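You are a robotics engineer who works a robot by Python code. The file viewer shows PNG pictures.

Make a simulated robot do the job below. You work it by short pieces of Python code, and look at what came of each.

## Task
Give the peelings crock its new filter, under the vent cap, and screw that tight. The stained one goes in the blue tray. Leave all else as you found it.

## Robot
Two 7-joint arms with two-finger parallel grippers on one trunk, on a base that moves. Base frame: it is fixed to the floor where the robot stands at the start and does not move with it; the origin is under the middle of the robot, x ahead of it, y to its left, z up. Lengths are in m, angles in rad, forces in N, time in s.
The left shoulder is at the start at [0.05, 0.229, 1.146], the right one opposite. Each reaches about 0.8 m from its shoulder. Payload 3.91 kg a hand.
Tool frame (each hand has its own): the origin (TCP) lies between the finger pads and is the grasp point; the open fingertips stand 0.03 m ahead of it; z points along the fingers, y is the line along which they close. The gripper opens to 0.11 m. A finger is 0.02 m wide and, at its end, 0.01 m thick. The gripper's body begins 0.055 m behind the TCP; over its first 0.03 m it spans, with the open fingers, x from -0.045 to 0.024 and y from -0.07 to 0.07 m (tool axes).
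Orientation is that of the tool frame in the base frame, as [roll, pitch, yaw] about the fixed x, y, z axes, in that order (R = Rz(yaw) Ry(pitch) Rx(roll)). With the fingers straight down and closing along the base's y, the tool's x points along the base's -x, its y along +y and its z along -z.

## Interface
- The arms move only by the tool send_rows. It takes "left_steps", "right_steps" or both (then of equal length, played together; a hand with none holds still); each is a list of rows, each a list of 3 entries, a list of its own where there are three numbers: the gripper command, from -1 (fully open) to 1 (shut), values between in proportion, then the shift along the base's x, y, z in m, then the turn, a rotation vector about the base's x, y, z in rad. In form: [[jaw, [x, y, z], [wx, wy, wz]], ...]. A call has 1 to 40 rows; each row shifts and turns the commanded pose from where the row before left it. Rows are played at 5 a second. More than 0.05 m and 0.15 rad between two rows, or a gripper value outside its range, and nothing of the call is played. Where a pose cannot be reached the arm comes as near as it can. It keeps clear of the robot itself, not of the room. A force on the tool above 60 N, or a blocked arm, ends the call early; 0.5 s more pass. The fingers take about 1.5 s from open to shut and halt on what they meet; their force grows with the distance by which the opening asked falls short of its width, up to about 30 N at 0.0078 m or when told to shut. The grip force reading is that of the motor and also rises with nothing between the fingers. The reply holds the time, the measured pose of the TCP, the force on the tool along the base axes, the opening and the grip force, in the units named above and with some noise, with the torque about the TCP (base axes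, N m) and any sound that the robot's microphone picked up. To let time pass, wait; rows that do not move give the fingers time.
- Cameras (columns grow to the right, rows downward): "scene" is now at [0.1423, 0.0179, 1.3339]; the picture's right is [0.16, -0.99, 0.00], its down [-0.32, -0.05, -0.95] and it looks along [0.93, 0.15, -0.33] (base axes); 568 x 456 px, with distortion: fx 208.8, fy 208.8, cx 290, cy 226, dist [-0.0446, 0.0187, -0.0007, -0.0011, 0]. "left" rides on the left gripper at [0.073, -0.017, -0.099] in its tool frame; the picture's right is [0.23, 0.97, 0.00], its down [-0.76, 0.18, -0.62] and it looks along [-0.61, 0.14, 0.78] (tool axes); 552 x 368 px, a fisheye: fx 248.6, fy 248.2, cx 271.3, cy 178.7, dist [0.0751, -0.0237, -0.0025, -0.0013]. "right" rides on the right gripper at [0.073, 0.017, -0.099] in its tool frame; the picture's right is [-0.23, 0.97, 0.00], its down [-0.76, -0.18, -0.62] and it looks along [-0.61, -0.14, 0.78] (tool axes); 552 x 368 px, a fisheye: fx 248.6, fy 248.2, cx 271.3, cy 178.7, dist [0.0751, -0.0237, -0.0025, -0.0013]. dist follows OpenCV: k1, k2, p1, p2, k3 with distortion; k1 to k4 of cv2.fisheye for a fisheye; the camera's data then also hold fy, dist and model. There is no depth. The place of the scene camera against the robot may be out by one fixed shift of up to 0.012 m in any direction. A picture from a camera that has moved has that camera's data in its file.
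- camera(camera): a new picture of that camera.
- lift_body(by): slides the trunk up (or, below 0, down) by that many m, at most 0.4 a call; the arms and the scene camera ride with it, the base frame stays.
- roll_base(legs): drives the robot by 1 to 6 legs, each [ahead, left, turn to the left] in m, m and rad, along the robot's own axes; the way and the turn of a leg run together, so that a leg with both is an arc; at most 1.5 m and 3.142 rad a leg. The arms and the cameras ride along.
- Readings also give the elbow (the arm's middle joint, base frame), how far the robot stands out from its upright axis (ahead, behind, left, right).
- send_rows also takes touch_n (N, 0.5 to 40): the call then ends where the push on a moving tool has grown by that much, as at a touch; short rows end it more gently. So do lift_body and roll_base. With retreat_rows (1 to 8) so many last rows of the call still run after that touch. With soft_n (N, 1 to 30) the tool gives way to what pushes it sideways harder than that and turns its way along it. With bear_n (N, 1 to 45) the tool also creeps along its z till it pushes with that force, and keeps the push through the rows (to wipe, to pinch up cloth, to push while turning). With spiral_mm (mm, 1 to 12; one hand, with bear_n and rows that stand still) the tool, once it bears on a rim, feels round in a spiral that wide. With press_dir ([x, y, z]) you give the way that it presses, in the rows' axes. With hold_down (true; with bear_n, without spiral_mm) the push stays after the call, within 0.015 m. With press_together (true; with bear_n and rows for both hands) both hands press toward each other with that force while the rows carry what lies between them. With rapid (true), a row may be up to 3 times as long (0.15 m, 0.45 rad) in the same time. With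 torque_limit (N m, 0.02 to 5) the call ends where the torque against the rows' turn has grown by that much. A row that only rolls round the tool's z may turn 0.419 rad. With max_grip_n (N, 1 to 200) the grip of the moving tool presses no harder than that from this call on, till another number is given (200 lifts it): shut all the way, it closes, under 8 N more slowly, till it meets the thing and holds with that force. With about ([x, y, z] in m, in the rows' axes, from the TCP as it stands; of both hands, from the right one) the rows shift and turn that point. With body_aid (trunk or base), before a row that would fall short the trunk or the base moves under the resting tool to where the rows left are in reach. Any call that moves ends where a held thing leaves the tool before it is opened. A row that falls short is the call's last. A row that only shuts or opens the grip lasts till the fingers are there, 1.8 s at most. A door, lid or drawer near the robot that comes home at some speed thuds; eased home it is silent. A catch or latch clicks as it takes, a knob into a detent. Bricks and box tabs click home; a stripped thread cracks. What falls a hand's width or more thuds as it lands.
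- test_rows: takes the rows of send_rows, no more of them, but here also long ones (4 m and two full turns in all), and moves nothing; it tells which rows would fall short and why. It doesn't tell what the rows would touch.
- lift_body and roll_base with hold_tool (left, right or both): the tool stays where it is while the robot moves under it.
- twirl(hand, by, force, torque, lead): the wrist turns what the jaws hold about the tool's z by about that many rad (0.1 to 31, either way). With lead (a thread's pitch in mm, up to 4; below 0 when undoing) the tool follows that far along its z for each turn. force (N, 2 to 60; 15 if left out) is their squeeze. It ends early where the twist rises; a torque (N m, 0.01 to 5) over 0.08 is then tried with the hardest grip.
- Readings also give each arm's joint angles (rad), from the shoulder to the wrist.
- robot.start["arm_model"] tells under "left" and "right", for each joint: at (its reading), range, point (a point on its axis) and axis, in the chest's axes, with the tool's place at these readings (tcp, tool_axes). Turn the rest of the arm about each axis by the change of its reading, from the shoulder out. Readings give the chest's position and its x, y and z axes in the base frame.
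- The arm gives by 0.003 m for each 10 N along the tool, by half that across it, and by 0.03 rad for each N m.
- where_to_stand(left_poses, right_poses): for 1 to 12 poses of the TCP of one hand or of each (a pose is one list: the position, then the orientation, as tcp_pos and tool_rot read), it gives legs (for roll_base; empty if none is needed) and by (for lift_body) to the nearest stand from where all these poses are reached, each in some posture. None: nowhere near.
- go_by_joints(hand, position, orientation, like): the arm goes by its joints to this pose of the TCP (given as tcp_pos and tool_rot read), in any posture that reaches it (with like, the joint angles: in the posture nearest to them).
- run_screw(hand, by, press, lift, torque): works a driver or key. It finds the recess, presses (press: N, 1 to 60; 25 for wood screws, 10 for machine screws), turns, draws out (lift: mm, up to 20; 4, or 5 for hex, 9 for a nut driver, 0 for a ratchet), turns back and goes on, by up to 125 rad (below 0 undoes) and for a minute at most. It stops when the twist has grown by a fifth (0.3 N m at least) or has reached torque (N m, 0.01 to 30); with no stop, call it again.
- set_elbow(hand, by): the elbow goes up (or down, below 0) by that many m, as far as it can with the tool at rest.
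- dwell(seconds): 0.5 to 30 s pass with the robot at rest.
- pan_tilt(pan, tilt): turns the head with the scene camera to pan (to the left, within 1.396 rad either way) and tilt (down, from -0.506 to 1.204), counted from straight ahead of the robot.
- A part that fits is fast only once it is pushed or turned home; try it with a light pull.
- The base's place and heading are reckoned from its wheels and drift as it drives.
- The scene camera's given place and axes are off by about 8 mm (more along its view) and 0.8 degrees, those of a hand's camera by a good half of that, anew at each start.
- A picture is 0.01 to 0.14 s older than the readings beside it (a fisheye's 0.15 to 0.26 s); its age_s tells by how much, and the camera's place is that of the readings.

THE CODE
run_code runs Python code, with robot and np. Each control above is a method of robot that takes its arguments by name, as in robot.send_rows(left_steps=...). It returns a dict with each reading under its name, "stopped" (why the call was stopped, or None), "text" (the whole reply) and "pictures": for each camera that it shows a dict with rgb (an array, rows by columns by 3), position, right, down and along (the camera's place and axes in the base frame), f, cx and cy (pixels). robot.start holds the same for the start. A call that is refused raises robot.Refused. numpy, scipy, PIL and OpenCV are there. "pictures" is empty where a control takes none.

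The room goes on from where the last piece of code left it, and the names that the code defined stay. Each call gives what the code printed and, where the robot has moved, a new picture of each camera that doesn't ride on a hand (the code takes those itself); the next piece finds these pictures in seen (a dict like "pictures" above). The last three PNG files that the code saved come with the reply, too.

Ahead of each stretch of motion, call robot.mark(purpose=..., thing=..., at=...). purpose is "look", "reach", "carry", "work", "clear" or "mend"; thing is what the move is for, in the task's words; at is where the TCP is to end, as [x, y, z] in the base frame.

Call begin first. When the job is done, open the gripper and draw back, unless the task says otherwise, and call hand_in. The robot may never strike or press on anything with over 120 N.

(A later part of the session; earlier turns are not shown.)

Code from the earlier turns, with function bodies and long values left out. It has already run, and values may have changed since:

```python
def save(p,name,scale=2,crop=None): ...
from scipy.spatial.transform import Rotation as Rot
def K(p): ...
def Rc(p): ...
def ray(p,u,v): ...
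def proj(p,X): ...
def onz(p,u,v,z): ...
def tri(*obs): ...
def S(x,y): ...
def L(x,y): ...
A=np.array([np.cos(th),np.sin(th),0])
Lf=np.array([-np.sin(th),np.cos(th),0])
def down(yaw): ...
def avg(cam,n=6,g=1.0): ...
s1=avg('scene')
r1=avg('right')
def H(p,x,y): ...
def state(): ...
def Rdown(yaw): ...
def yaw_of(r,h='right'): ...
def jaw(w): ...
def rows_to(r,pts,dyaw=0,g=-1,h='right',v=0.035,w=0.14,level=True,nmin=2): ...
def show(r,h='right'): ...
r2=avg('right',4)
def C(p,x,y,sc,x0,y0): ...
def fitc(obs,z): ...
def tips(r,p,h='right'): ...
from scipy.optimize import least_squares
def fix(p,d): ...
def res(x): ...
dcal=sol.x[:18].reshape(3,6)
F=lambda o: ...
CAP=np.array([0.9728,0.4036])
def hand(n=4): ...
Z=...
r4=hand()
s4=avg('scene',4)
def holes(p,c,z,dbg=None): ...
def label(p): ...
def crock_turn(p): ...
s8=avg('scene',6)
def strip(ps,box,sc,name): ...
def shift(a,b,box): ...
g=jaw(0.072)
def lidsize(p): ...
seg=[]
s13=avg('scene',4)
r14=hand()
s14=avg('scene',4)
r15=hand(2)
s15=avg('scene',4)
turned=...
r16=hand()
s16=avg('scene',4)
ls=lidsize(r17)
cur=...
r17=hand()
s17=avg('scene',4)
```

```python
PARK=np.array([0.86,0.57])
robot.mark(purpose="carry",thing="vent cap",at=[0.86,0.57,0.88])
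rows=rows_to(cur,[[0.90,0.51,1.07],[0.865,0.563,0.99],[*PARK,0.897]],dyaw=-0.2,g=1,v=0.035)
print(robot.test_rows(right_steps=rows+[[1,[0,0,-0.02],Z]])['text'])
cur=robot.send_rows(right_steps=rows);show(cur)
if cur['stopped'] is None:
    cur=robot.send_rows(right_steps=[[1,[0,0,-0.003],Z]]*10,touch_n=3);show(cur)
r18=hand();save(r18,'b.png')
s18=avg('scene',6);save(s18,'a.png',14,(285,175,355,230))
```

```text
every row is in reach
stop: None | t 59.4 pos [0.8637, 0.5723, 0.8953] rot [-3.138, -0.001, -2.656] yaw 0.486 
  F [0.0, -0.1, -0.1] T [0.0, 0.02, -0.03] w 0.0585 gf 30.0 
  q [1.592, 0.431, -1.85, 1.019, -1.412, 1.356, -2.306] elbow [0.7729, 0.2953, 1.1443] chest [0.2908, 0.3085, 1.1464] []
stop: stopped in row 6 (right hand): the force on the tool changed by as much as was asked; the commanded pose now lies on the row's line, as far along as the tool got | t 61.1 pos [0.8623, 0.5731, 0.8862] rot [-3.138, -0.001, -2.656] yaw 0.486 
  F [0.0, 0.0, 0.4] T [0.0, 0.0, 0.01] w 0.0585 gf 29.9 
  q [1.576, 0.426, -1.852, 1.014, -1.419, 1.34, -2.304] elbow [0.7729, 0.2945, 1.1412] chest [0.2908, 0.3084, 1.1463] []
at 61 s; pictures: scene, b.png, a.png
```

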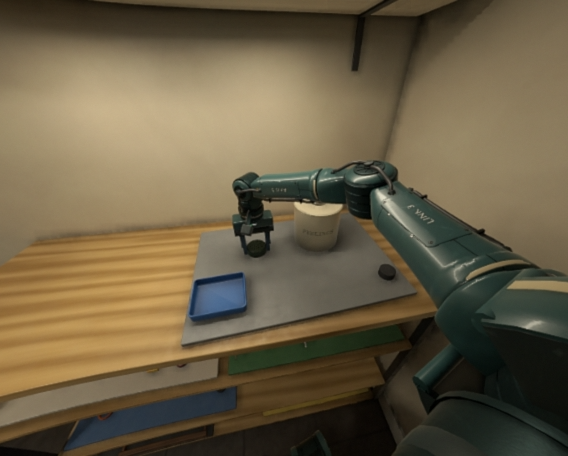

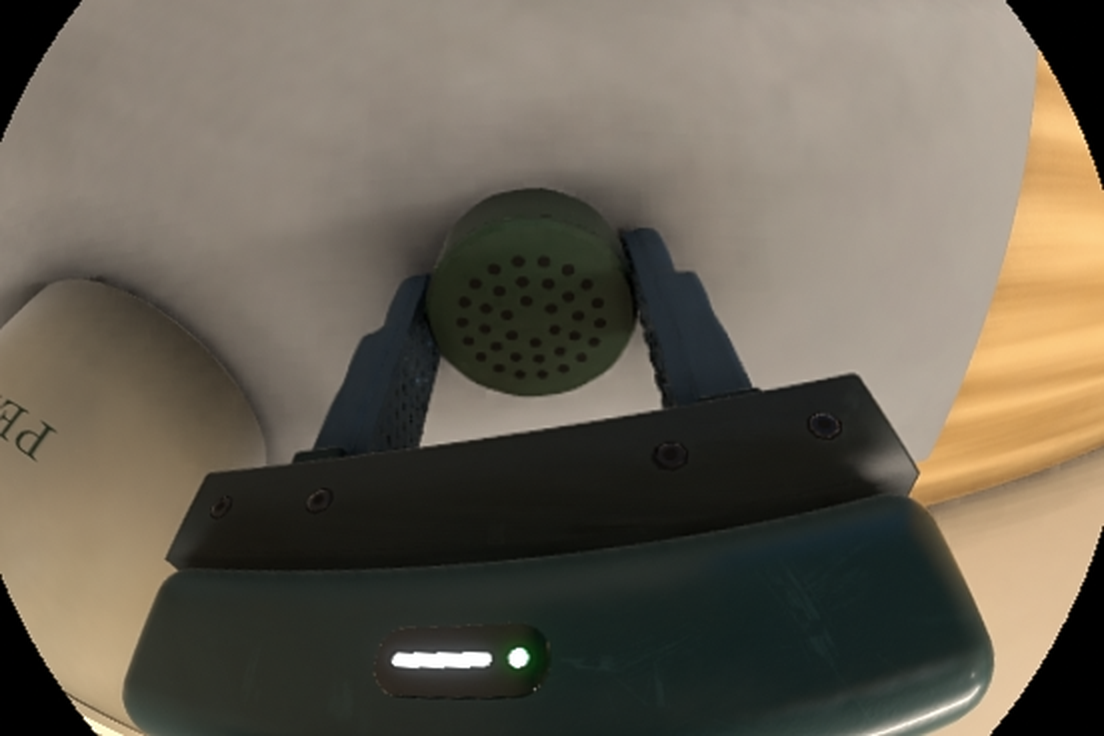

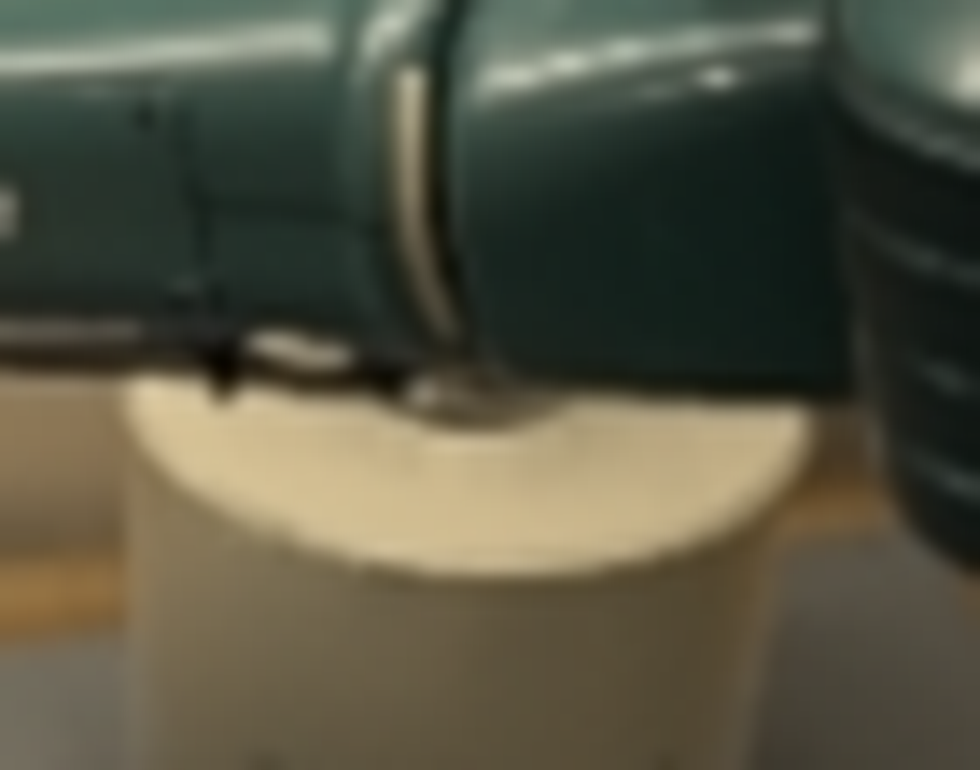

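```python
PARKED=dict(cur)
g=jaw(0.076)
robot.mark(purpose="clear",thing="vent cap",at=[0.862,0.573,0.93])
cur=robot.send_rows(right_steps=[[g,Z,Z]])
robot.mark(purpose="reach",thing="stained filter",at=[0.9728,0.4036,1.07])
rows=rows_to(cur,[[0.863,0.571,0.97],[0.895,0.515,1.07],[0.94,0.45,1.082],[*CAP,1.072]],dyaw=-0.35,g=g,v=0.035)
cur=robot.send_rows(right_steps=rows+[[g,Z,Z]]*2);show(cur)
r19=hand();save(r19,'b.png');save(r19,'c.png',8,(205,45,335,160))
s19=avg('scene',6);save(s19,'a.png',14,(285,175,355,230))
```

```text
stop: None | t 64.7 pos [0.9724, 0.4016, 1.0731] rot [-3.139, 0.0, -3.008] yaw 0.134 
  F [-0.4, 0.4, 0.3] T [-0.01, 0.02, -0.05] w 0.0752 gf 0.1 
  q [1.915, 0.806, -1.81, 1.028, -1.377, 1.707, -2.318] elbow [0.7838, 0.1699, 1.2179] chest [0.2908, 0.3084, 1.146] []
at 65 s; pictures: scene, b.png, c.png, a.png
```

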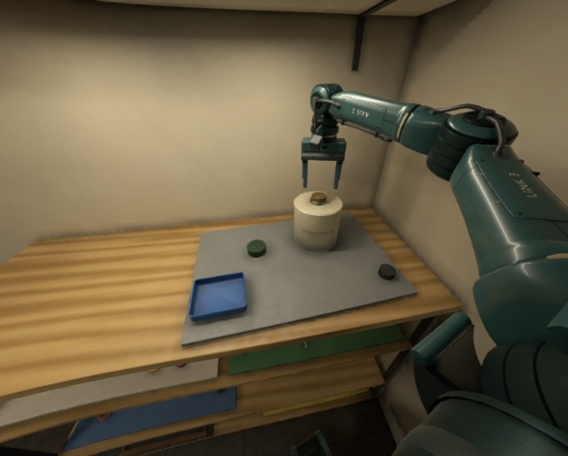

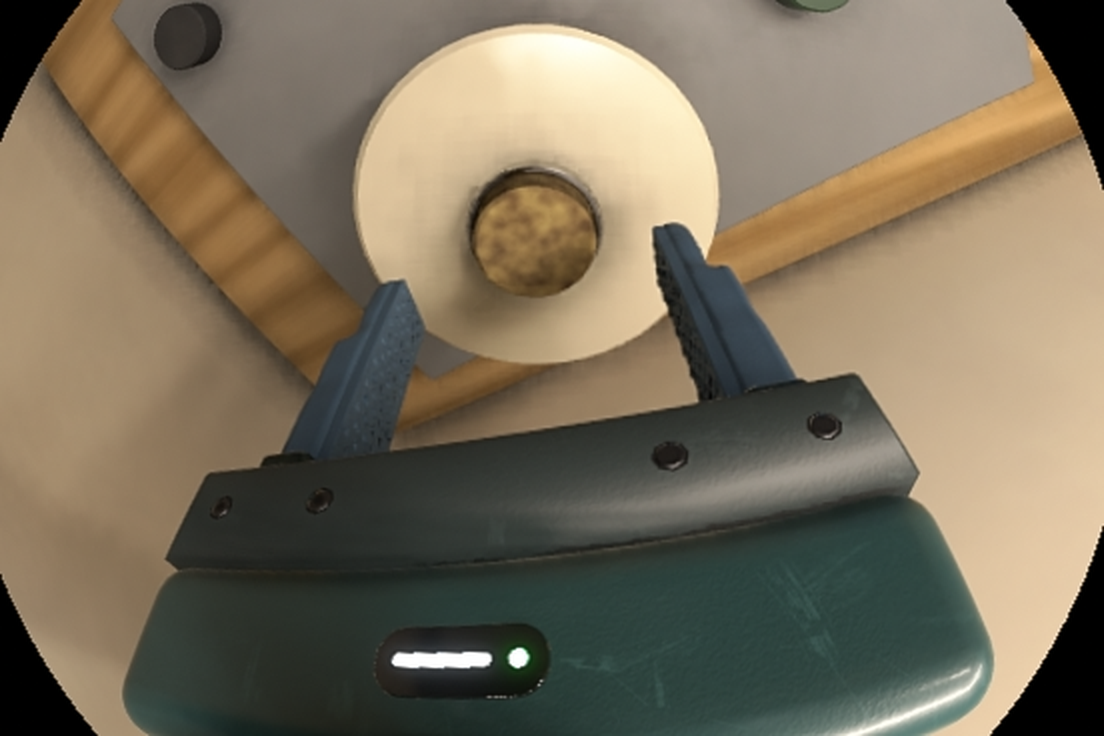

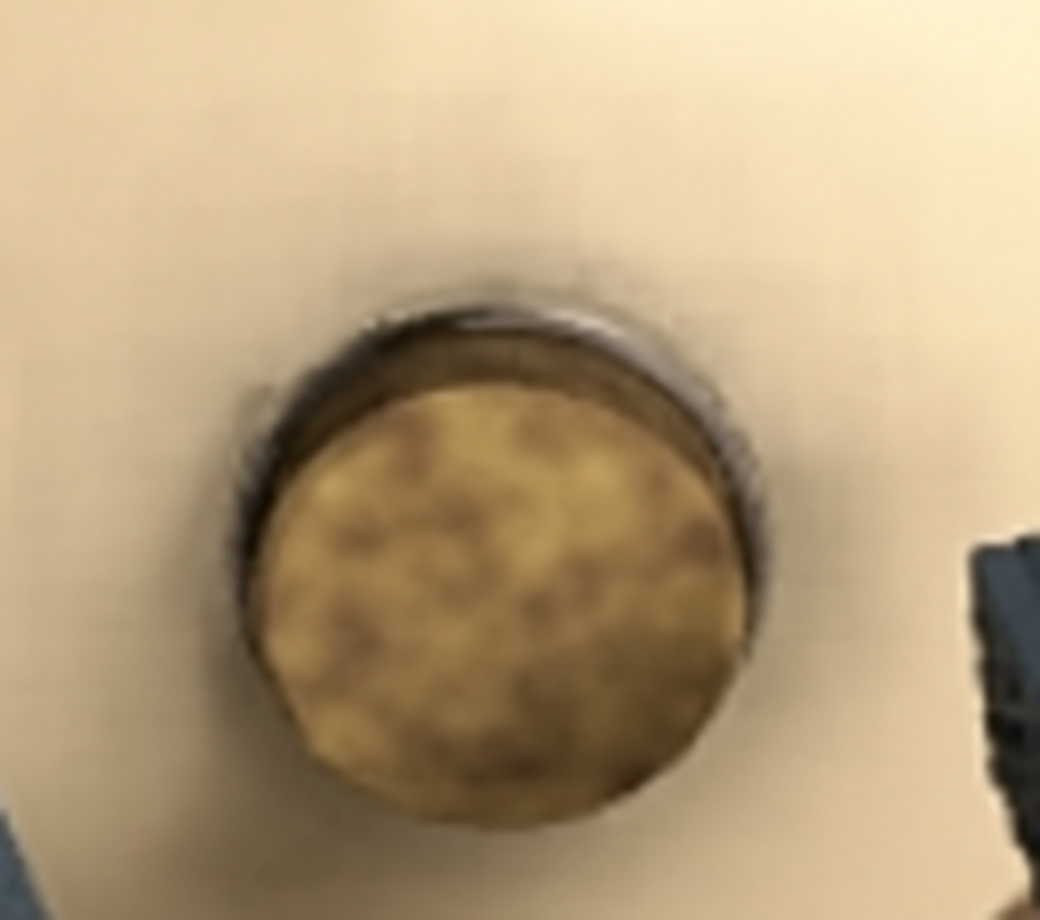

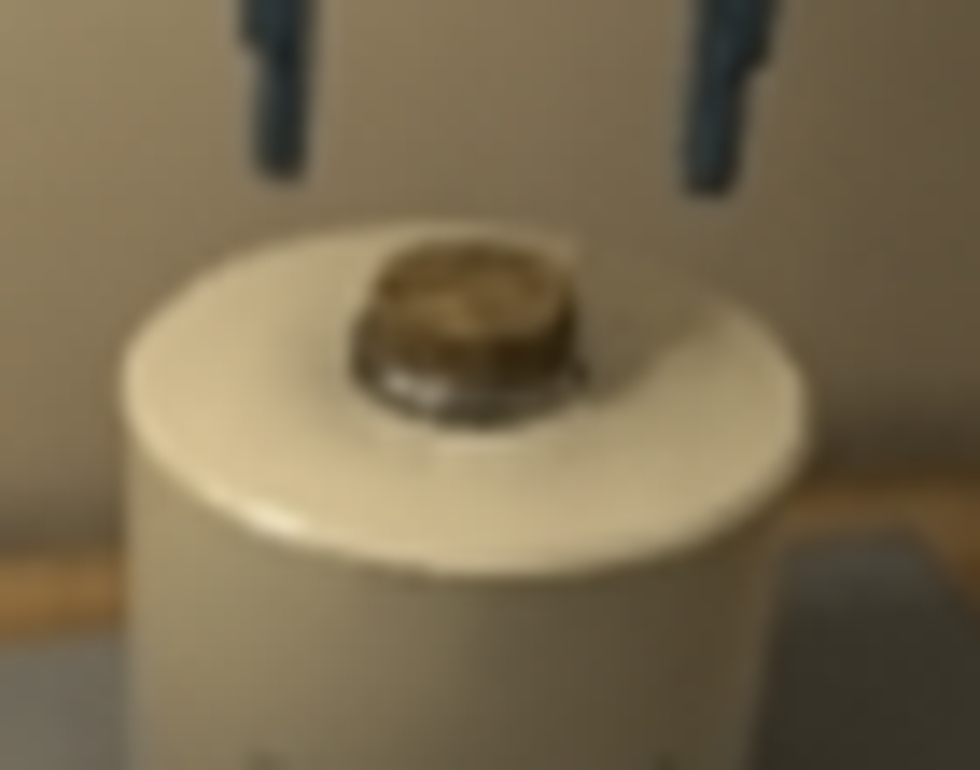

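```python
fo=[C(r19,x,y,8,205,45) for x,y in [(256,590),(745,600),(495,381),(505,829),(310,750),(690,750),(320,452),(680,452)]]
for z in (1.010,1.013,1.016,1.019): print(z,fitc(fo,z))
lo=[H(r19,x,y) for x,y in [(353,192),(719,192),(535,23),(535,364)]]
for z in (0.985,0.99,0.995): print('lid',z,fitc(lo,z))
for z in (0.996,1.0,1.004,1.008): print('rim',z,[np.linalg.norm(onz(*C(r19,x,y,8,205,45),z)[:2]-CAP).round(4) for x,y in [(495,335),(495,305),(228,545),(772,545)]])
sf=fix(s19,dcal[1])
for n,y,rad in (('filter top front',338,.023),('collar top',383,.025),('collar bottom',428,.026)):
    o,d=ray(*C(sf,470,y,14,285,175));t=(CAP[0]-rad-o[0])/d[0];print(n,o+t*d)
print('new',tri(H(r19,182,38),F(H(r2,865,229))),tri(H(r19,182,38),F(C(s1,861,720,8,280,180))))
for z in (.868,.872): print(onz(*H(r19,182,38),z),onz(*F(H(r2,865,229)),z),onz(*F(C(s1,861,720,8,280,180)),z))
print('tray',[onz(*F(H(r1,x,y)),.87) for x,y in [(421,318),(641,326),(434,444)]])
print('tray',[onz(*H(r4,x,y),.87) for x,y in [(1025,165),(1063,265),(978,352),(921,262)]])
print('tray',[onz(sf,x,y,.87) for x,y in [(189,318),(247,306),(244,272),(192,280)]])
```

```text
1.01 (array([0.974, 0.401]), np.float64(0.0224), np.float64(0.0001))
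1.013 (array([0.9726, 0.4012]), np.float64(0.022), np.float64(0.0001))
1.016 (array([0.9712, 0.4014]), np.float64(0.0216), np.float64(0.0001))
1.019 (array([0.9698, 0.4016]), np.float64(0.0212), np.float64(0.0001))
lid 0.985 (array([0.9744, 0.4008]), np.float64(0.0756), np.float64(0.0001))
lid 0.99 (array([0.9724, 0.4011]), np.float64(0.0737), np.float64(0.0001))
lid 0.995 (array([0.9703, 0.4014]), np.float64(0.0717), np.float64(0.0001))
rim 0.996 [np.float64(0.0211), np.float64(0.0239), np.float64(0.029), np.float64(0.0235)]
rim 1.0 [np.float64(0.0223), np.float64(0.0251), np.float64(0.0284), np.float64(0.0231)]
rim 1.004 [np.float64(0.0235), np.float64(0.0262), np.float64(0.0279), np.float64(0.0228)]
rim 1.008 [np.float64(0.0247), np.float64(0.0274), np.float64(0.0275), np.float64(0.0226)]
filter top front [0.9498 0.4023 1.0144]
collar top [0.9478 0.4014 1.0051]
collar bottom [0.9468 0.4005 0.9951]
new (array([0.863 , 0.1939, 0.8806]), [0.0026, 0.0026]) (array([0.8604, 0.1847, 0.8687]), [0.0024, 0.0024])
[0.8608 0.1813 0.868 ] [0.8567 0.1893 0.868 ] [0.8592 0.1868 0.868 ]
[0.8612 0.1843 0.872 ] [0.8592 0.1917 0.872 ] [0.855  0.1883 0.872 ]
tray [array([0.6628, 0.521 , 0.87  ]), array([0.6033, 0.632 , 0.87  ]), array([0.7588, 0.5693, 0.87  ])]
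tray [array([0.6626, 0.5149, 0.87  ]), array([0.6038, 0.6207, 0.87  ]), array([0.6988, 0.6751, 0.87  ]), array([0.7621, 0.559 , 0.87  ])]
tray [array([0.6015, 0.6305, 0.87  ]), array([0.6616, 0.5174, 0.87  ]), array([0.7568, 0.5674, 0.87  ]), array([0.6973, 0.6892, 0.87  ])]
at 65 s; pictures: none, as the robot has not moved
```

```python
robot.mark(purpose="reach",thing="stained filter",at=[0.9726,0.4014,1.0355])
g=jaw(0.062)
cur=robot.send_rows(right_steps=rows_to(cur,[0.9726,0.4014,1.036],g=g,v=0.012)+[[g,Z,Z]]);show(cur)
cur=robot.send_rows(right_steps=[[1,Z,Z]]*3,max_grip_n=12);show(cur)
r20=hand();save(r20,'b.png',4,(170,70,380,230))
s20=avg('scene',6);save(s20,'a.png',14,(285,175,355,230))
```

```text
stop: None | t 65.9 pos [0.9738, 0.3985, 1.0343] rot [3.138, 0.0, -3.007] yaw 0.135 
  F [-0.1, -0.4, 0.8] T [0.01, 0.01, 0.03] w 0.0625 gf 0.0 
  q [1.852, 0.845, -1.813, 1.084, -1.391, 1.628, -2.3] elbow [0.79, 0.1607, 1.2051] chest [0.2909, 0.3085, 1.146] []
stop: None | t 67.9 pos [0.9727, 0.4002, 1.0352] rot [3.134, 0.0, -3.004] yaw 0.138 
  F [-1.1, 3.0, 1.7] T [0.04, 0.02, 0.01] w 0.0426 gf 11.2 
  q [1.852, 0.846, -1.81, 1.089, -1.389, 1.627, -2.302] elbow [0.7887, 0.1606, 1.2046] chest [0.2906, 0.3087, 1.146] []
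at 68 s; pictures: scene, b.png, a.png
```

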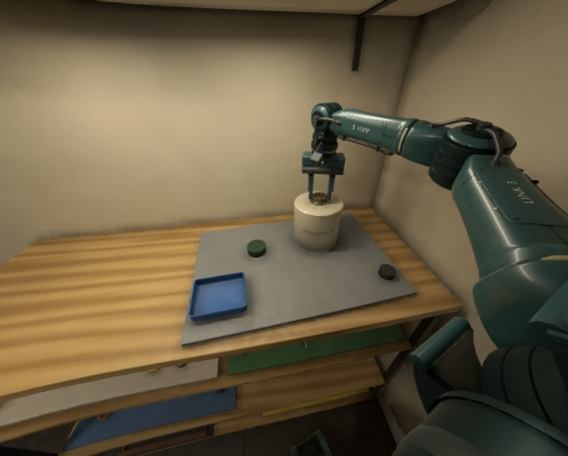

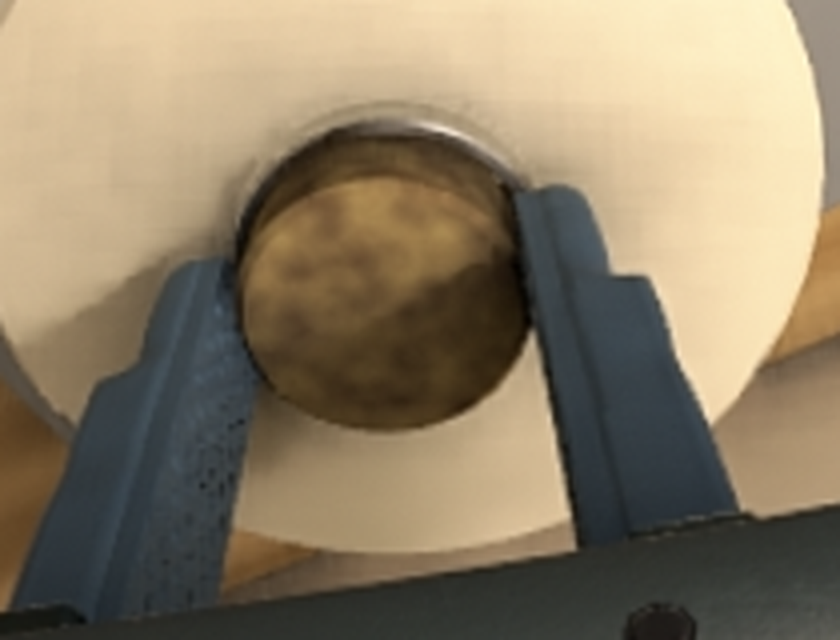

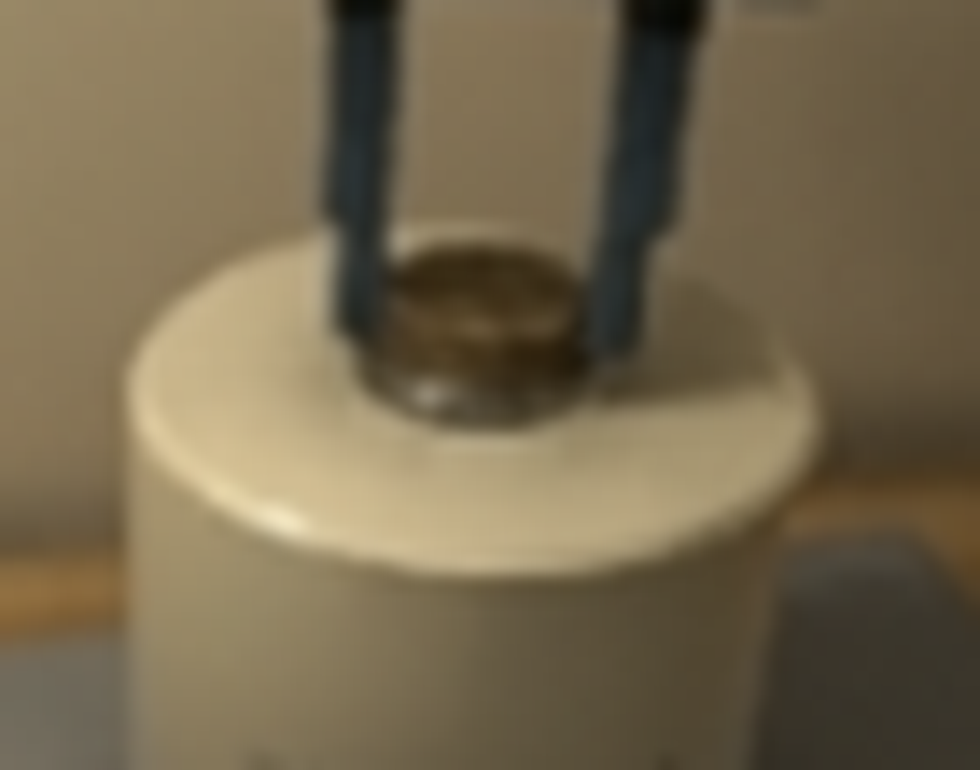

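```python
OLD=dict(cur)
TRAY=np.array([0.681,0.600])
robot.mark(purpose="carry",thing="stained filter",at=[0.681,0.600,0.897])
cur=robot.send_rows(right_steps=[[1,[-0.0002,0.0015,0.0005],Z],[1,[0,0.0005,0.002],Z]]+[[1,[0,0,0.004],Z]]*3+[[1,Z,Z]]*2);show(cur)
if cur['right_force'][2]>-1.6:
    cur=robot.send_rows(right_steps=[[1,[0,0,0.008],Z]]*2+[[1,Z,Z]]);show(cur)
r21=hand();save(r21,'b.png',4,(170,40,380,230))
s21=avg('scene',6);save(s21,'a.png',14,(285,175,355,230))
```

```text
stop: None | t 69.4 pos [0.9722, 0.4038, 1.0494] rot [3.135, 0.003, -3.004] yaw 0.138 
  F [0.0, 0.4, -1.2] T [-0.01, 0.0, 0.0] w 0.0426 gf 11.8 
  q [1.869, 0.824, -1.801, 1.058, -1.388, 1.656, -2.307] elbow [0.7901, 0.1672, 1.2062] chest [0.2909, 0.3085, 1.146] []
stop: None | t 70.2 pos [0.9731, 0.4037, 1.0645] rot [3.135, 0.003, -3.004] yaw 0.138 
  F [0.5, -0.8, 0.4] T [-0.01, -0.01, -0.01] w 0.0426 gf 11.3 
  q [1.892, 0.812, -1.792, 1.037, -1.384, 1.689, -2.314] elbow [0.7862, 0.1694, 1.213] chest [0.2908, 0.3085, 1.146] []
at 70 s; pictures: scene, b.png, a.png
```

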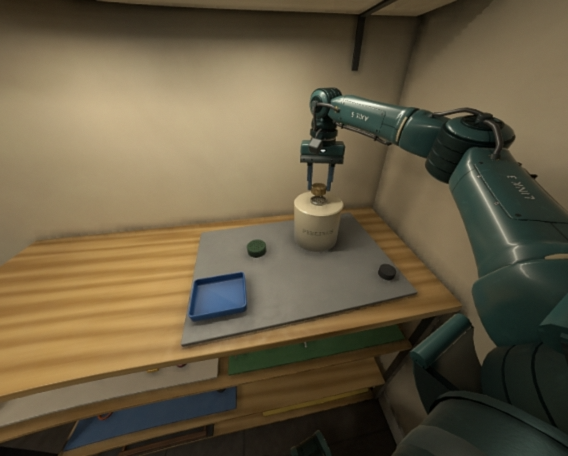

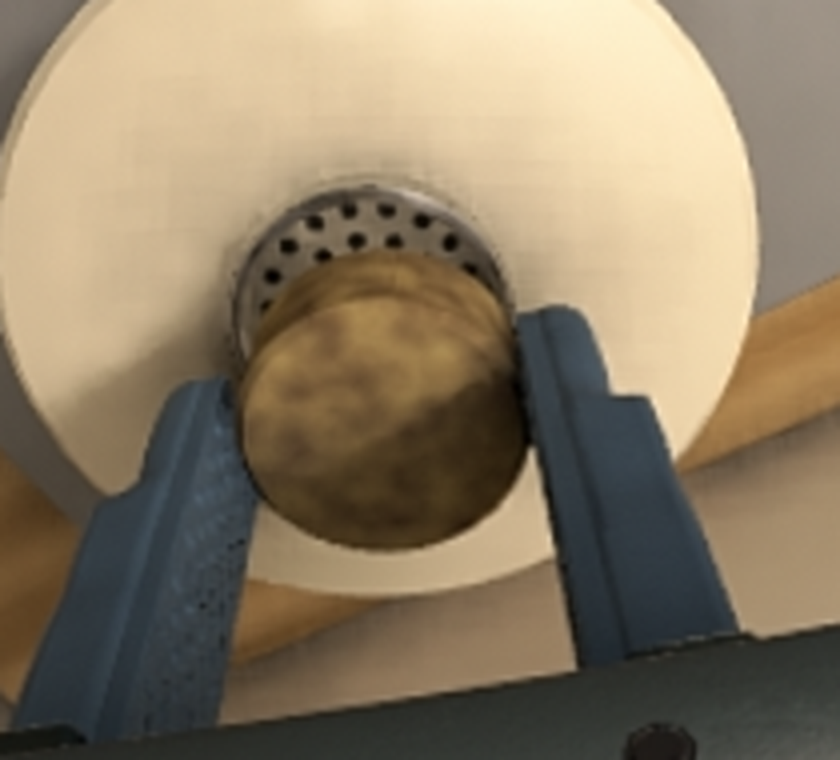

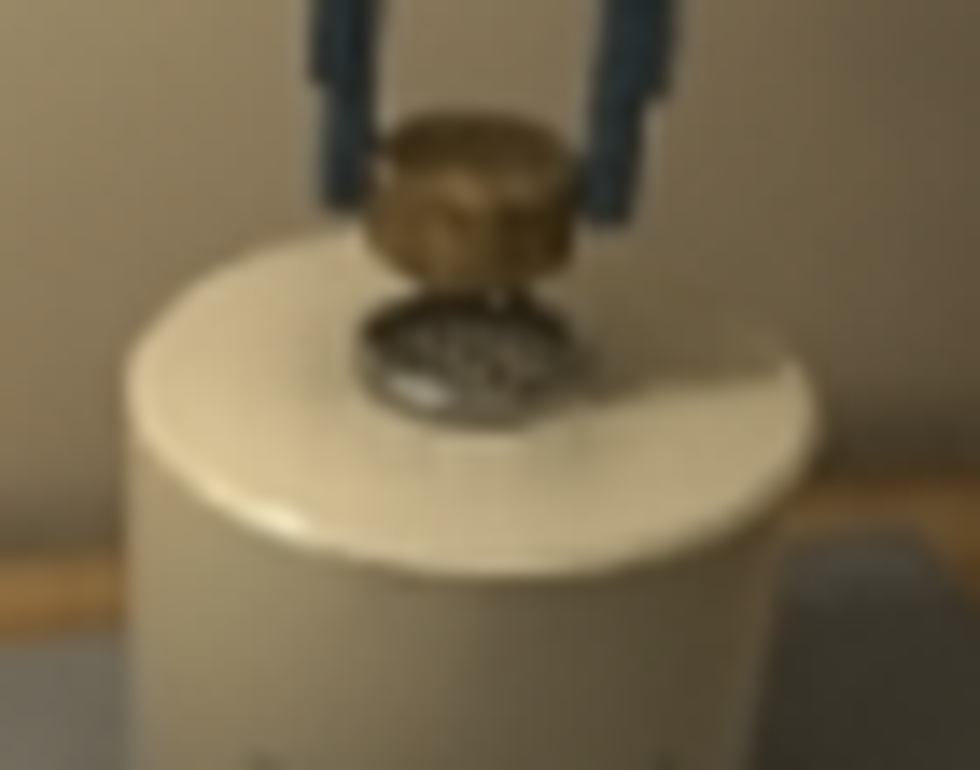

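```python
rows=rows_to(cur,[[0.86,0.485,1.06],[0.73,0.57,0.99],[*TRAY,0.912]],dyaw=0.33,g=1,v=0.038)
print(robot.test_rows(right_steps=rows+[[1,[0,0,-0.025],Z]])['text'])
cur=robot.send_rows(right_steps=rows);show(cur)
if cur['stopped'] is None:
    cur=robot.send_rows(right_steps=[[1,[0,0,-0.003],Z]]*10,touch_n=2.5);show(cur)
r22=hand();save(r22,'b.png')
s22=avg('scene',6);save(s22,'a.png',5,(170,170,400,340))
```

```text
every row is in reach
stop: None | t 73.3 pos [0.6823, 0.5998, 0.9133] rot [3.14, 0.001, -2.677] yaw 0.465 
  F [0.5, 0.6, 0.1] T [0.01, 0.01, 0.0] w 0.0426 gf 11.4 
  q [1.686, 0.335, -1.861, 1.518, -1.445, 1.325, -1.702] elbow [0.7578, 0.3207, 1.1753] chest [0.2892, 0.3089, 1.1447] []
stop: stopped in row 7 (right hand): the force on the tool changed by as much as was asked; the commanded pose now lies on the row's line, as far along as the tool got | t 75.2 pos [0.6812, 0.6002, 0.8973] rot [3.14, 0.001, -2.679] yaw 0.463 
  F [0.0, 0.1, 0.7] T [0.0, 0.03, 0.01] w 0.0426 gf 11.4 
  q [1.658, 0.33, -1.874, 1.513, -1.47, 1.3, -1.696] elbow [0.7593, 0.3209, 1.1653] chest [0.2891, 0.3088, 1.1447] []
at 75 s; pictures: scene, b.png, a.png
```

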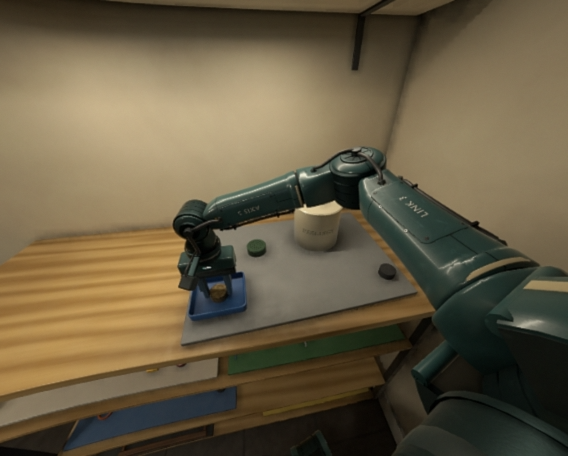

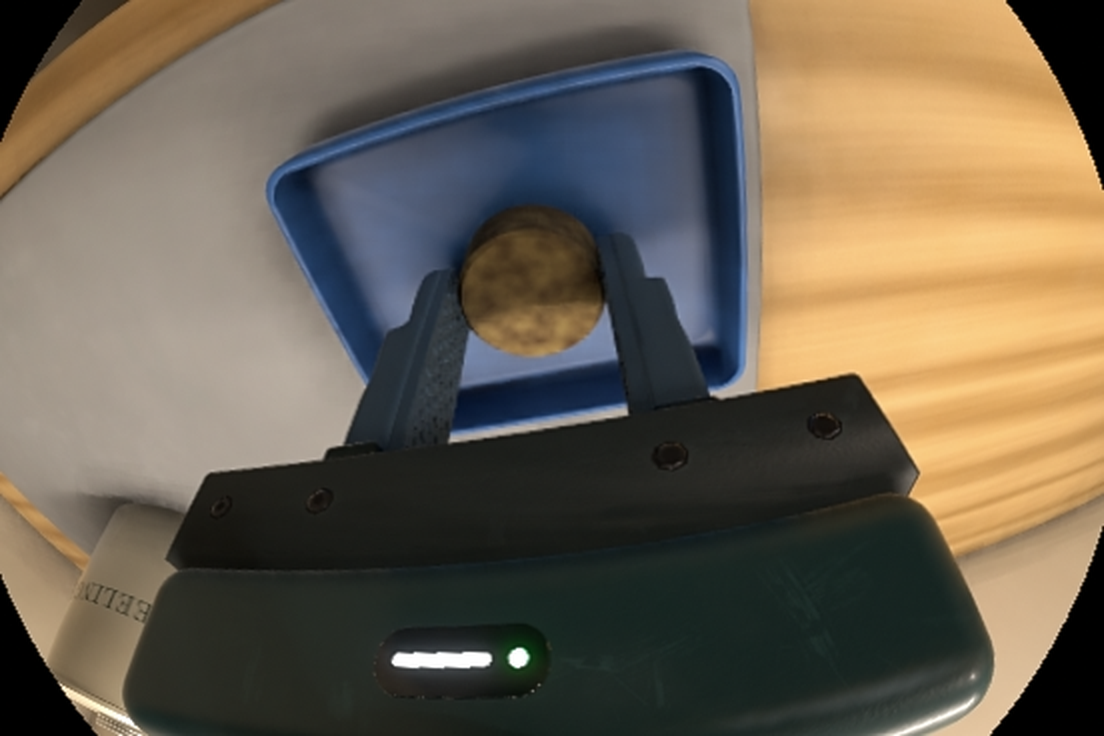

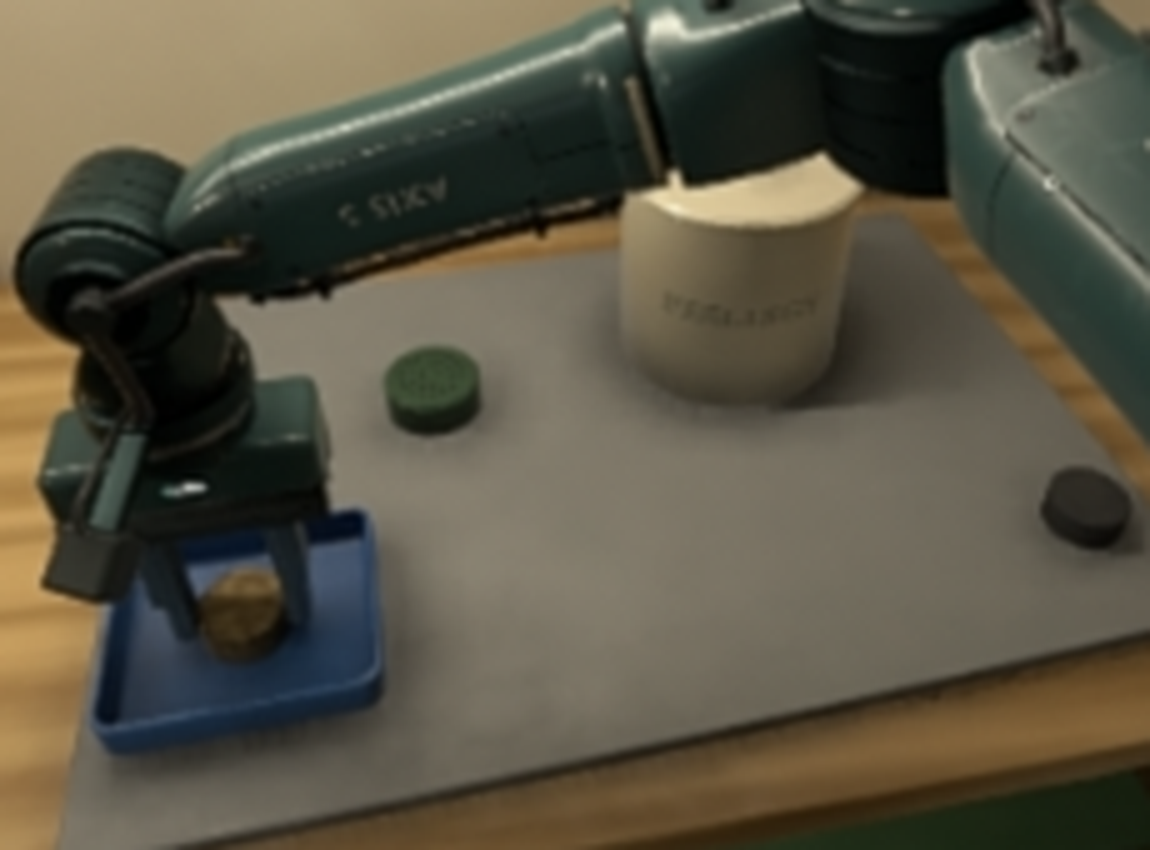

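```python
AM=robot.start['arm_model']
def fk(q,r,h='right'):
    m=AM[h];R=np.eye(3);t=np.zeros(3);pts=[]
    for i in range(7):
        p=np.array(m['point'][i]);pts.append(R@p+t)
        Ri=Rot.from_rotvec(np.array(m['axis'][i])*(q[i]-m['at'][i])).as_matrix()
        t=t+R@(p-Ri@p);R=R@Ri
    Cx=np.array(r['chest axes']).T;c=np.array(r['chest position'])
    return c+Cx@(R@np.array(m['tcp'])+t),Cx@R@np.array(m['tool_axes']).T,np.array([c+Cx@p for p in pts])
q0=np.array(cur['right_joint angles']);o=fk(q0,cur);print(o[0],o[2][3],cur['right_elbow'])
def ik(pos,Rm,q0,r,ez=None,h='right'):
    rg=np.array(AM[h]['range'])
    def f(q):
        p,R,pts=fk(q,r,h);e=list((p-pos)*100)+list(Rot.from_matrix(R@Rm.T).as_rotvec()*30)+list((q-q0)*0.02)
        if ez is not None:e.append((pts[3][2]-ez)*5)
        return e
    s=least_squares(f,np.clip(q0,rg[:,0]+.06,rg[:,1]-.06),bounds=(rg[:,0]+.05,rg[:,1]-.05));return s.x,s.cost
# wall line from the bench's right edge
W=[onz(sf,745/2,418/2,0.846),onz(sf,912/2,592/2,0.846),onz(*H(r19,47,66),0.846),onz(*H(r19,313,386),0.846)];print(W,[w@Lf for w in W])
for ez in (1.2,1.25,1.3,1.35,1.38):
    q,c=ik(np.array([0.858,0.188,0.96]),Rdown(0.14).as_matrix(),q0,cur,ez);e=fk(q,cur)[2][3];print(ez,q.round(2),round(c,4),e,round(e@Lf,3))
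qa,_=ik(np.array([0.681,0.58,0.97]),Rdown(0.46).as_matrix(),q0,cur,1.21)
qb,_=ik(np.array([0.858,0.188,0.96]),Rdown(0.14).as_matrix(),q0,cur,1.37)
for t in np.linspace(0,1,11):
    p,R,pts=fk(qa+(qb-qa)*t,cur);print(p,R[:,2].round(2),np.linalg.norm(p[:2]-CAP).round(3),pts[3],(pts[3]@Lf).round(3))
```

```text
[0.6792 0.6002 0.8973] [0.7565 0.3198 1.1649] [0.7593, 0.3209, 1.1653]
[array([1.2293, 0.1963, 0.846 ]), array([0.8268, 0.0145, 0.846 ]), array([0.825 , 0.0134, 0.846 ]), array([1.173 , 0.1702, 0.846 ])] [np.float64(-0.3220456589398178), np.float64(-0.3238931297359911), np.float64(-0.3241913044807929), np.float64(-0.3228514671831192)]
1.2 [ 0.45  1.78 -0.58  1.95 -1.44  1.4  -2.27] 0.0012 [ 0.6851 -0.0529  1.1996] -0.328
1.25 [ 0.15  1.94 -0.41  1.95 -1.31  1.21 -2.3 ] 0.0015 [ 0.6838 -0.0358  1.2498] -0.312
1.3 [-0.03  2.12 -0.4   1.95 -1.14  1.02 -2.38] 0.0018 [ 0.6821 -0.0044  1.2997] -0.282
1.35 [-0.2   2.35 -0.45  1.95 -0.86  0.8  -2.56] 0.0022 [0.6796 0.0511 1.3495] -0.23
1.38 [-0.31  2.52 -0.5   1.95 -0.58  0.68 -2.77] 0.0031 [0.6777 0.0993 1.3736] -0.186
[0.681 0.58  0.97 ] [ 0.  0. -1.] 0.341 [0.7615 0.2947 1.21  ] -0.041
[0.6888 0.5485 0.9334] [-0.28  0.08 -0.96] 0.319 [0.7862 0.2388 1.1509] -0.102
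[0.7072 0.5072 0.9027] [-0.46  0.19 -0.87] 0.285 [0.7902 0.1726 1.1051] -0.165
[0.733  0.4537 0.8766] [-0.53  0.32 -0.79] 0.245 [0.7771 0.1026 1.0805] -0.223
[0.7611 0.3885 0.858 ] [-0.5   0.43 -0.75] 0.212 [0.7527 0.037  1.0815] -0.273
[0.7875 0.3166 0.8518] [-0.42  0.48 -0.77] 0.205 [ 0.7241 -0.0156  1.1083] -0.309
[0.8102 0.2475 0.8614] [-0.31  0.47 -0.82] 0.225 [ 0.6977 -0.0475  1.1563] -0.328
[0.8292 0.1926 0.886 ] [-0.2   0.4  -0.89] 0.255 [ 0.6788 -0.0534  1.2172] -0.326
[0.845  0.1622 0.9186] [-0.11  0.28 -0.95] 0.273 [ 0.67   -0.0311  1.2803] -0.302
[0.8561 0.1614 0.9475] [-0.04  0.14 -0.99] 0.269 [0.6709 0.0178 1.3342] -0.257
[0.858 0.188 0.96 ] [ 0.  0. -1.] 0.244 [0.6781 0.0882 1.3692] -0.196
at 75 s; pictures: none, as the robot has not moved
```

```python
seed=np.array([2.4,0.9,-2.4,1.9,-0.9,1.0,-2.4])
for zt in (0.96,0.89):
  for ez in (1.25,1.3,1.33,1.35,1.38):
    q,c=ik(np.array([0.858,0.188,zt]),Rdown(0.14).as_matrix(),seed,cur,ez);e=fk(q,cur)[2][3];print(zt,ez,q.round(2),round(c,4),e,round(e@Lf,3))
for dz in (-0.1,-0.2,0.13):
  rr=dict(cur);rr['chest position']=np.array(cur['chest position'])+[0,0,dz]
  for ez in (0.9,1.6):
    q,c=ik(np.array([0.858,0.188,0.89]),Rdown(0.14).as_matrix(),seed,rr,ez);e=fk(q,rr)[2][3];print(dz,ez,q.round(2),round(c,4),e,round(e@Lf,3))
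```

```text
0.96 1.25 [ 0.15  1.94 -0.41  1.95 -1.31  1.21 -2.3 ] 0.0021 [ 0.6838 -0.0358  1.2498] -0.312
0.96 1.3 [-0.03  2.12 -0.4   1.95 -1.14  1.02 -2.38] 0.0023 [ 0.6821 -0.0043  1.2998] -0.282
0.96 1.33 [-0.13  2.25 -0.42  1.95 -1.    0.89 -2.47] 0.0024 [0.6807 0.0248 1.3298] -0.255
0.96 1.35 [-0.2   2.35 -0.45  1.95 -0.86  0.8  -2.56] 0.0026 [0.6796 0.0514 1.3497] -0.23
0.96 1.38 [-0.31  2.52 -0.5   1.95 -0.58  0.68 -2.77] 0.0033 [0.6777 0.0993 1.3736] -0.186
0.89 1.25 [-0.18  1.96 -0.35  1.92 -1.35  0.95 -2.28] 0.0024 [ 0.7081 -0.0097  1.2498] -0.298
0.89 1.3 [-0.36  2.18 -0.37  1.92 -1.1   0.72 -2.39] 0.0027 [0.715  0.0409 1.2998] -0.254
0.89 1.33 [-0.48  2.38 -0.43  1.92 -0.78  0.54 -2.61] 0.0029 [0.7184 0.0951 1.3295] -0.206
0.89 1.35 [-0.57  2.52 -0.48  1.92 -0.44  0.45 -2.88] 0.004 [0.7191 0.1385 1.342 ] -0.167
0.89 1.38 [-0.57  2.52 -0.48  1.92 -0.44  0.45 -2.88] 0.0212 [0.719  0.1384 1.3421] -0.167
-0.1 0.9 [ 2.76  1.75 -2.52  1.94 -1.64  1.85 -2.25] 0.1239 [ 0.6912 -0.0493  0.9988] -0.327
-0.1 1.6 [-0.21  2.52 -0.5   1.94 -0.61  0.78 -2.74] 1.2703 [0.6606 0.0834 1.2816] -0.193
-0.2 0.9 [ 2.92  1.54 -2.51  1.83 -1.43  1.96 -2.23] 0.3831 [ 0.7085 -0.0362  0.9625] -0.322
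-0.2 1.6 [ 2.92  1.53 -2.51  1.83 -1.42  1.96 -2.23] 5.3892 [ 0.7089 -0.0355  0.9654] -0.321
0.13 0.9 [ 0.02  0.38  0.51  1.74 -2.8   1.93 -2.95] 0.1071 [0.5842 0.1015 0.9909] -0.146
0.13 1.6 [ 1.82  1.42 -2.52  1.74 -1.67  0.88 -2.19] 1.3349 [ 0.7341 -0.0058  1.2733] -0.305
at 75 s; pictures: none, as the robot has not moved
```

```python
g=jaw(0.066)
robot.mark(purpose="clear",thing="stained filter",at=[0.683,0.597,0.95])
cur=robot.send_rows(right_steps=[[g,Z,Z]])
robot.mark(purpose="reach",thing="new filter",at=[0.858,0.188,0.94])
cur=robot.send_rows(right_steps=rows_to(cur,[[0.684,0.594,0.945],[0.73,0.48,0.965]],dyaw=-0.1,g=g,v=0.035));show(cur)
h=cur['robot x, y, heading'][2];d=0.14*Lf+0.005*A;c,s=np.cos(h),np.sin(h)
cur=robot.roll_base(legs=[[float(c*d[0]+s*d[1]),float(-s*d[0]+c*d[1]),0]],hold_tool='right');show(cur);print(cur['robot x, y, heading'])
q0=np.array(cur['right_joint angles'])
for pt in ([0.76,0.38,0.965],[0.80,0.28,0.96],[0.83,0.23,0.95],[0.858,0.188,0.94],[0.858,0.188,0.89]):
    q0,c=ik(np.array(pt),Rdown(0.3).as_matrix(),q0,cur,1.13);e=fk(q0,cur)[2][3];print(pt,q0.round(2),round(c,4),e,round(e@Lf,3))
```

```text
stop: None | t 77.8 pos [0.7287, 0.4788, 0.9642] rot [3.141, 0.001, -2.77] yaw 0.372 
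  F [0.0, 0.0, -0.3] T [0.05, -0.01, -0.03] w 0.066 gf 0.0 
  q [1.833, 0.757, -1.862, 1.887, -1.424, 1.41, -1.67] elbow [0.7926, 0.188, 1.199] chest [0.2917, 0.3087, 1.1432] []
stop: None | t 81.5 pos [0.7276, 0.4828, 0.9647] rot [-3.139, 0.0, -2.775] yaw 0.367 
  F [0.0, 0.3, -0.2] T [0.0, 0.0, -0.02] w 0.066 gf 0.1 
  q [1.887, 1.216, -1.902, 2.073, -1.492, 1.492, -1.915] elbow [0.7127, 0.1849, 1.1771] chest [0.2383, 0.4409, 1.1456] []
[0.2386, 0.4407, 0.761]
[0.76, 0.38, 0.965] [ 2.05  1.57 -2.02  2.11 -1.55  1.6  -2.15] 0.0033 [0.6591 0.0969 1.1462] -0.18
[0.8, 0.28, 0.96] [ 1.81  1.8  -1.75  1.98 -1.6   1.64 -2.51] 0.0001 [0.6055 0.0517 1.1299] -0.2
[0.83, 0.23, 0.95] [ 1.76  1.85 -1.73  1.82 -1.62  1.61 -2.71] 0.0 [0.5939 0.0442 1.13  ] -0.202
[0.858, 0.188, 0.94] [ 1.76  1.85 -1.75  1.65 -1.62  1.57 -2.88] 0.0 [0.594  0.0442 1.13  ] -0.202
[0.858, 0.188, 0.89] [ 1.73  1.83 -1.89  1.63 -1.62  1.41 -2.88] 0.0 [0.5976 0.0464 1.13  ] -0.201
at 81 s; pictures: scene
```

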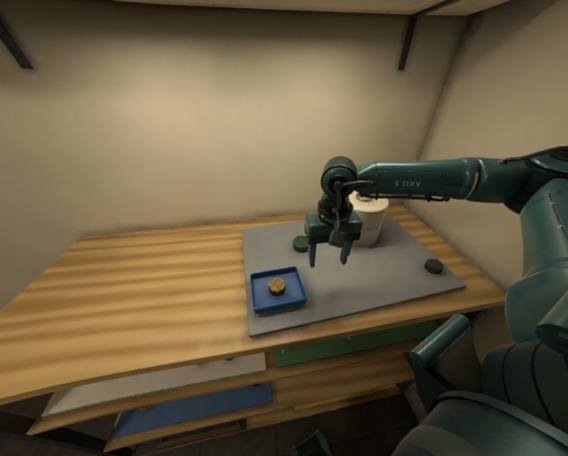

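```python
g=jaw(0.072)
rows=rows_to(cur,[[0.785,0.32,0.96],[0.858,0.188,0.94]],dyaw=-0.4,g=g,v=0.035)
t=robot.test_rows(right_steps=rows+[[g,[0,0,-0.05],Z]])['text'];print(t)
if 'every row' in t:
    cur=robot.send_rows(right_steps=rows+[[g,Z,Z]]*2);show(cur)
    r23=hand();save(r23,'b.png');p=dict(r23);p['rgb']=np.clip(r23['rgb']*1.6,0,255).astype(np.uint8);save(p,'c.png',7,(195,45,345,175))
```

```text
every row is in reach
stop: None | t 84.3 pos [0.8551, 0.1884, 0.9397] rot [-3.139, 0.004, 3.107] yaw -0.035 
  F [-0.3, 0.1, 0.2] T [0.0, 0.01, -0.02] w 0.0718 gf 0.1 
  q [1.939, 1.862, -1.874, 1.66, -1.672, 1.63, -2.538] elbow [0.5938, 0.0436, 1.1132] chest [0.2364, 0.4413, 1.1458] []
at 84 s; pictures: scene, b.png, c.png
```

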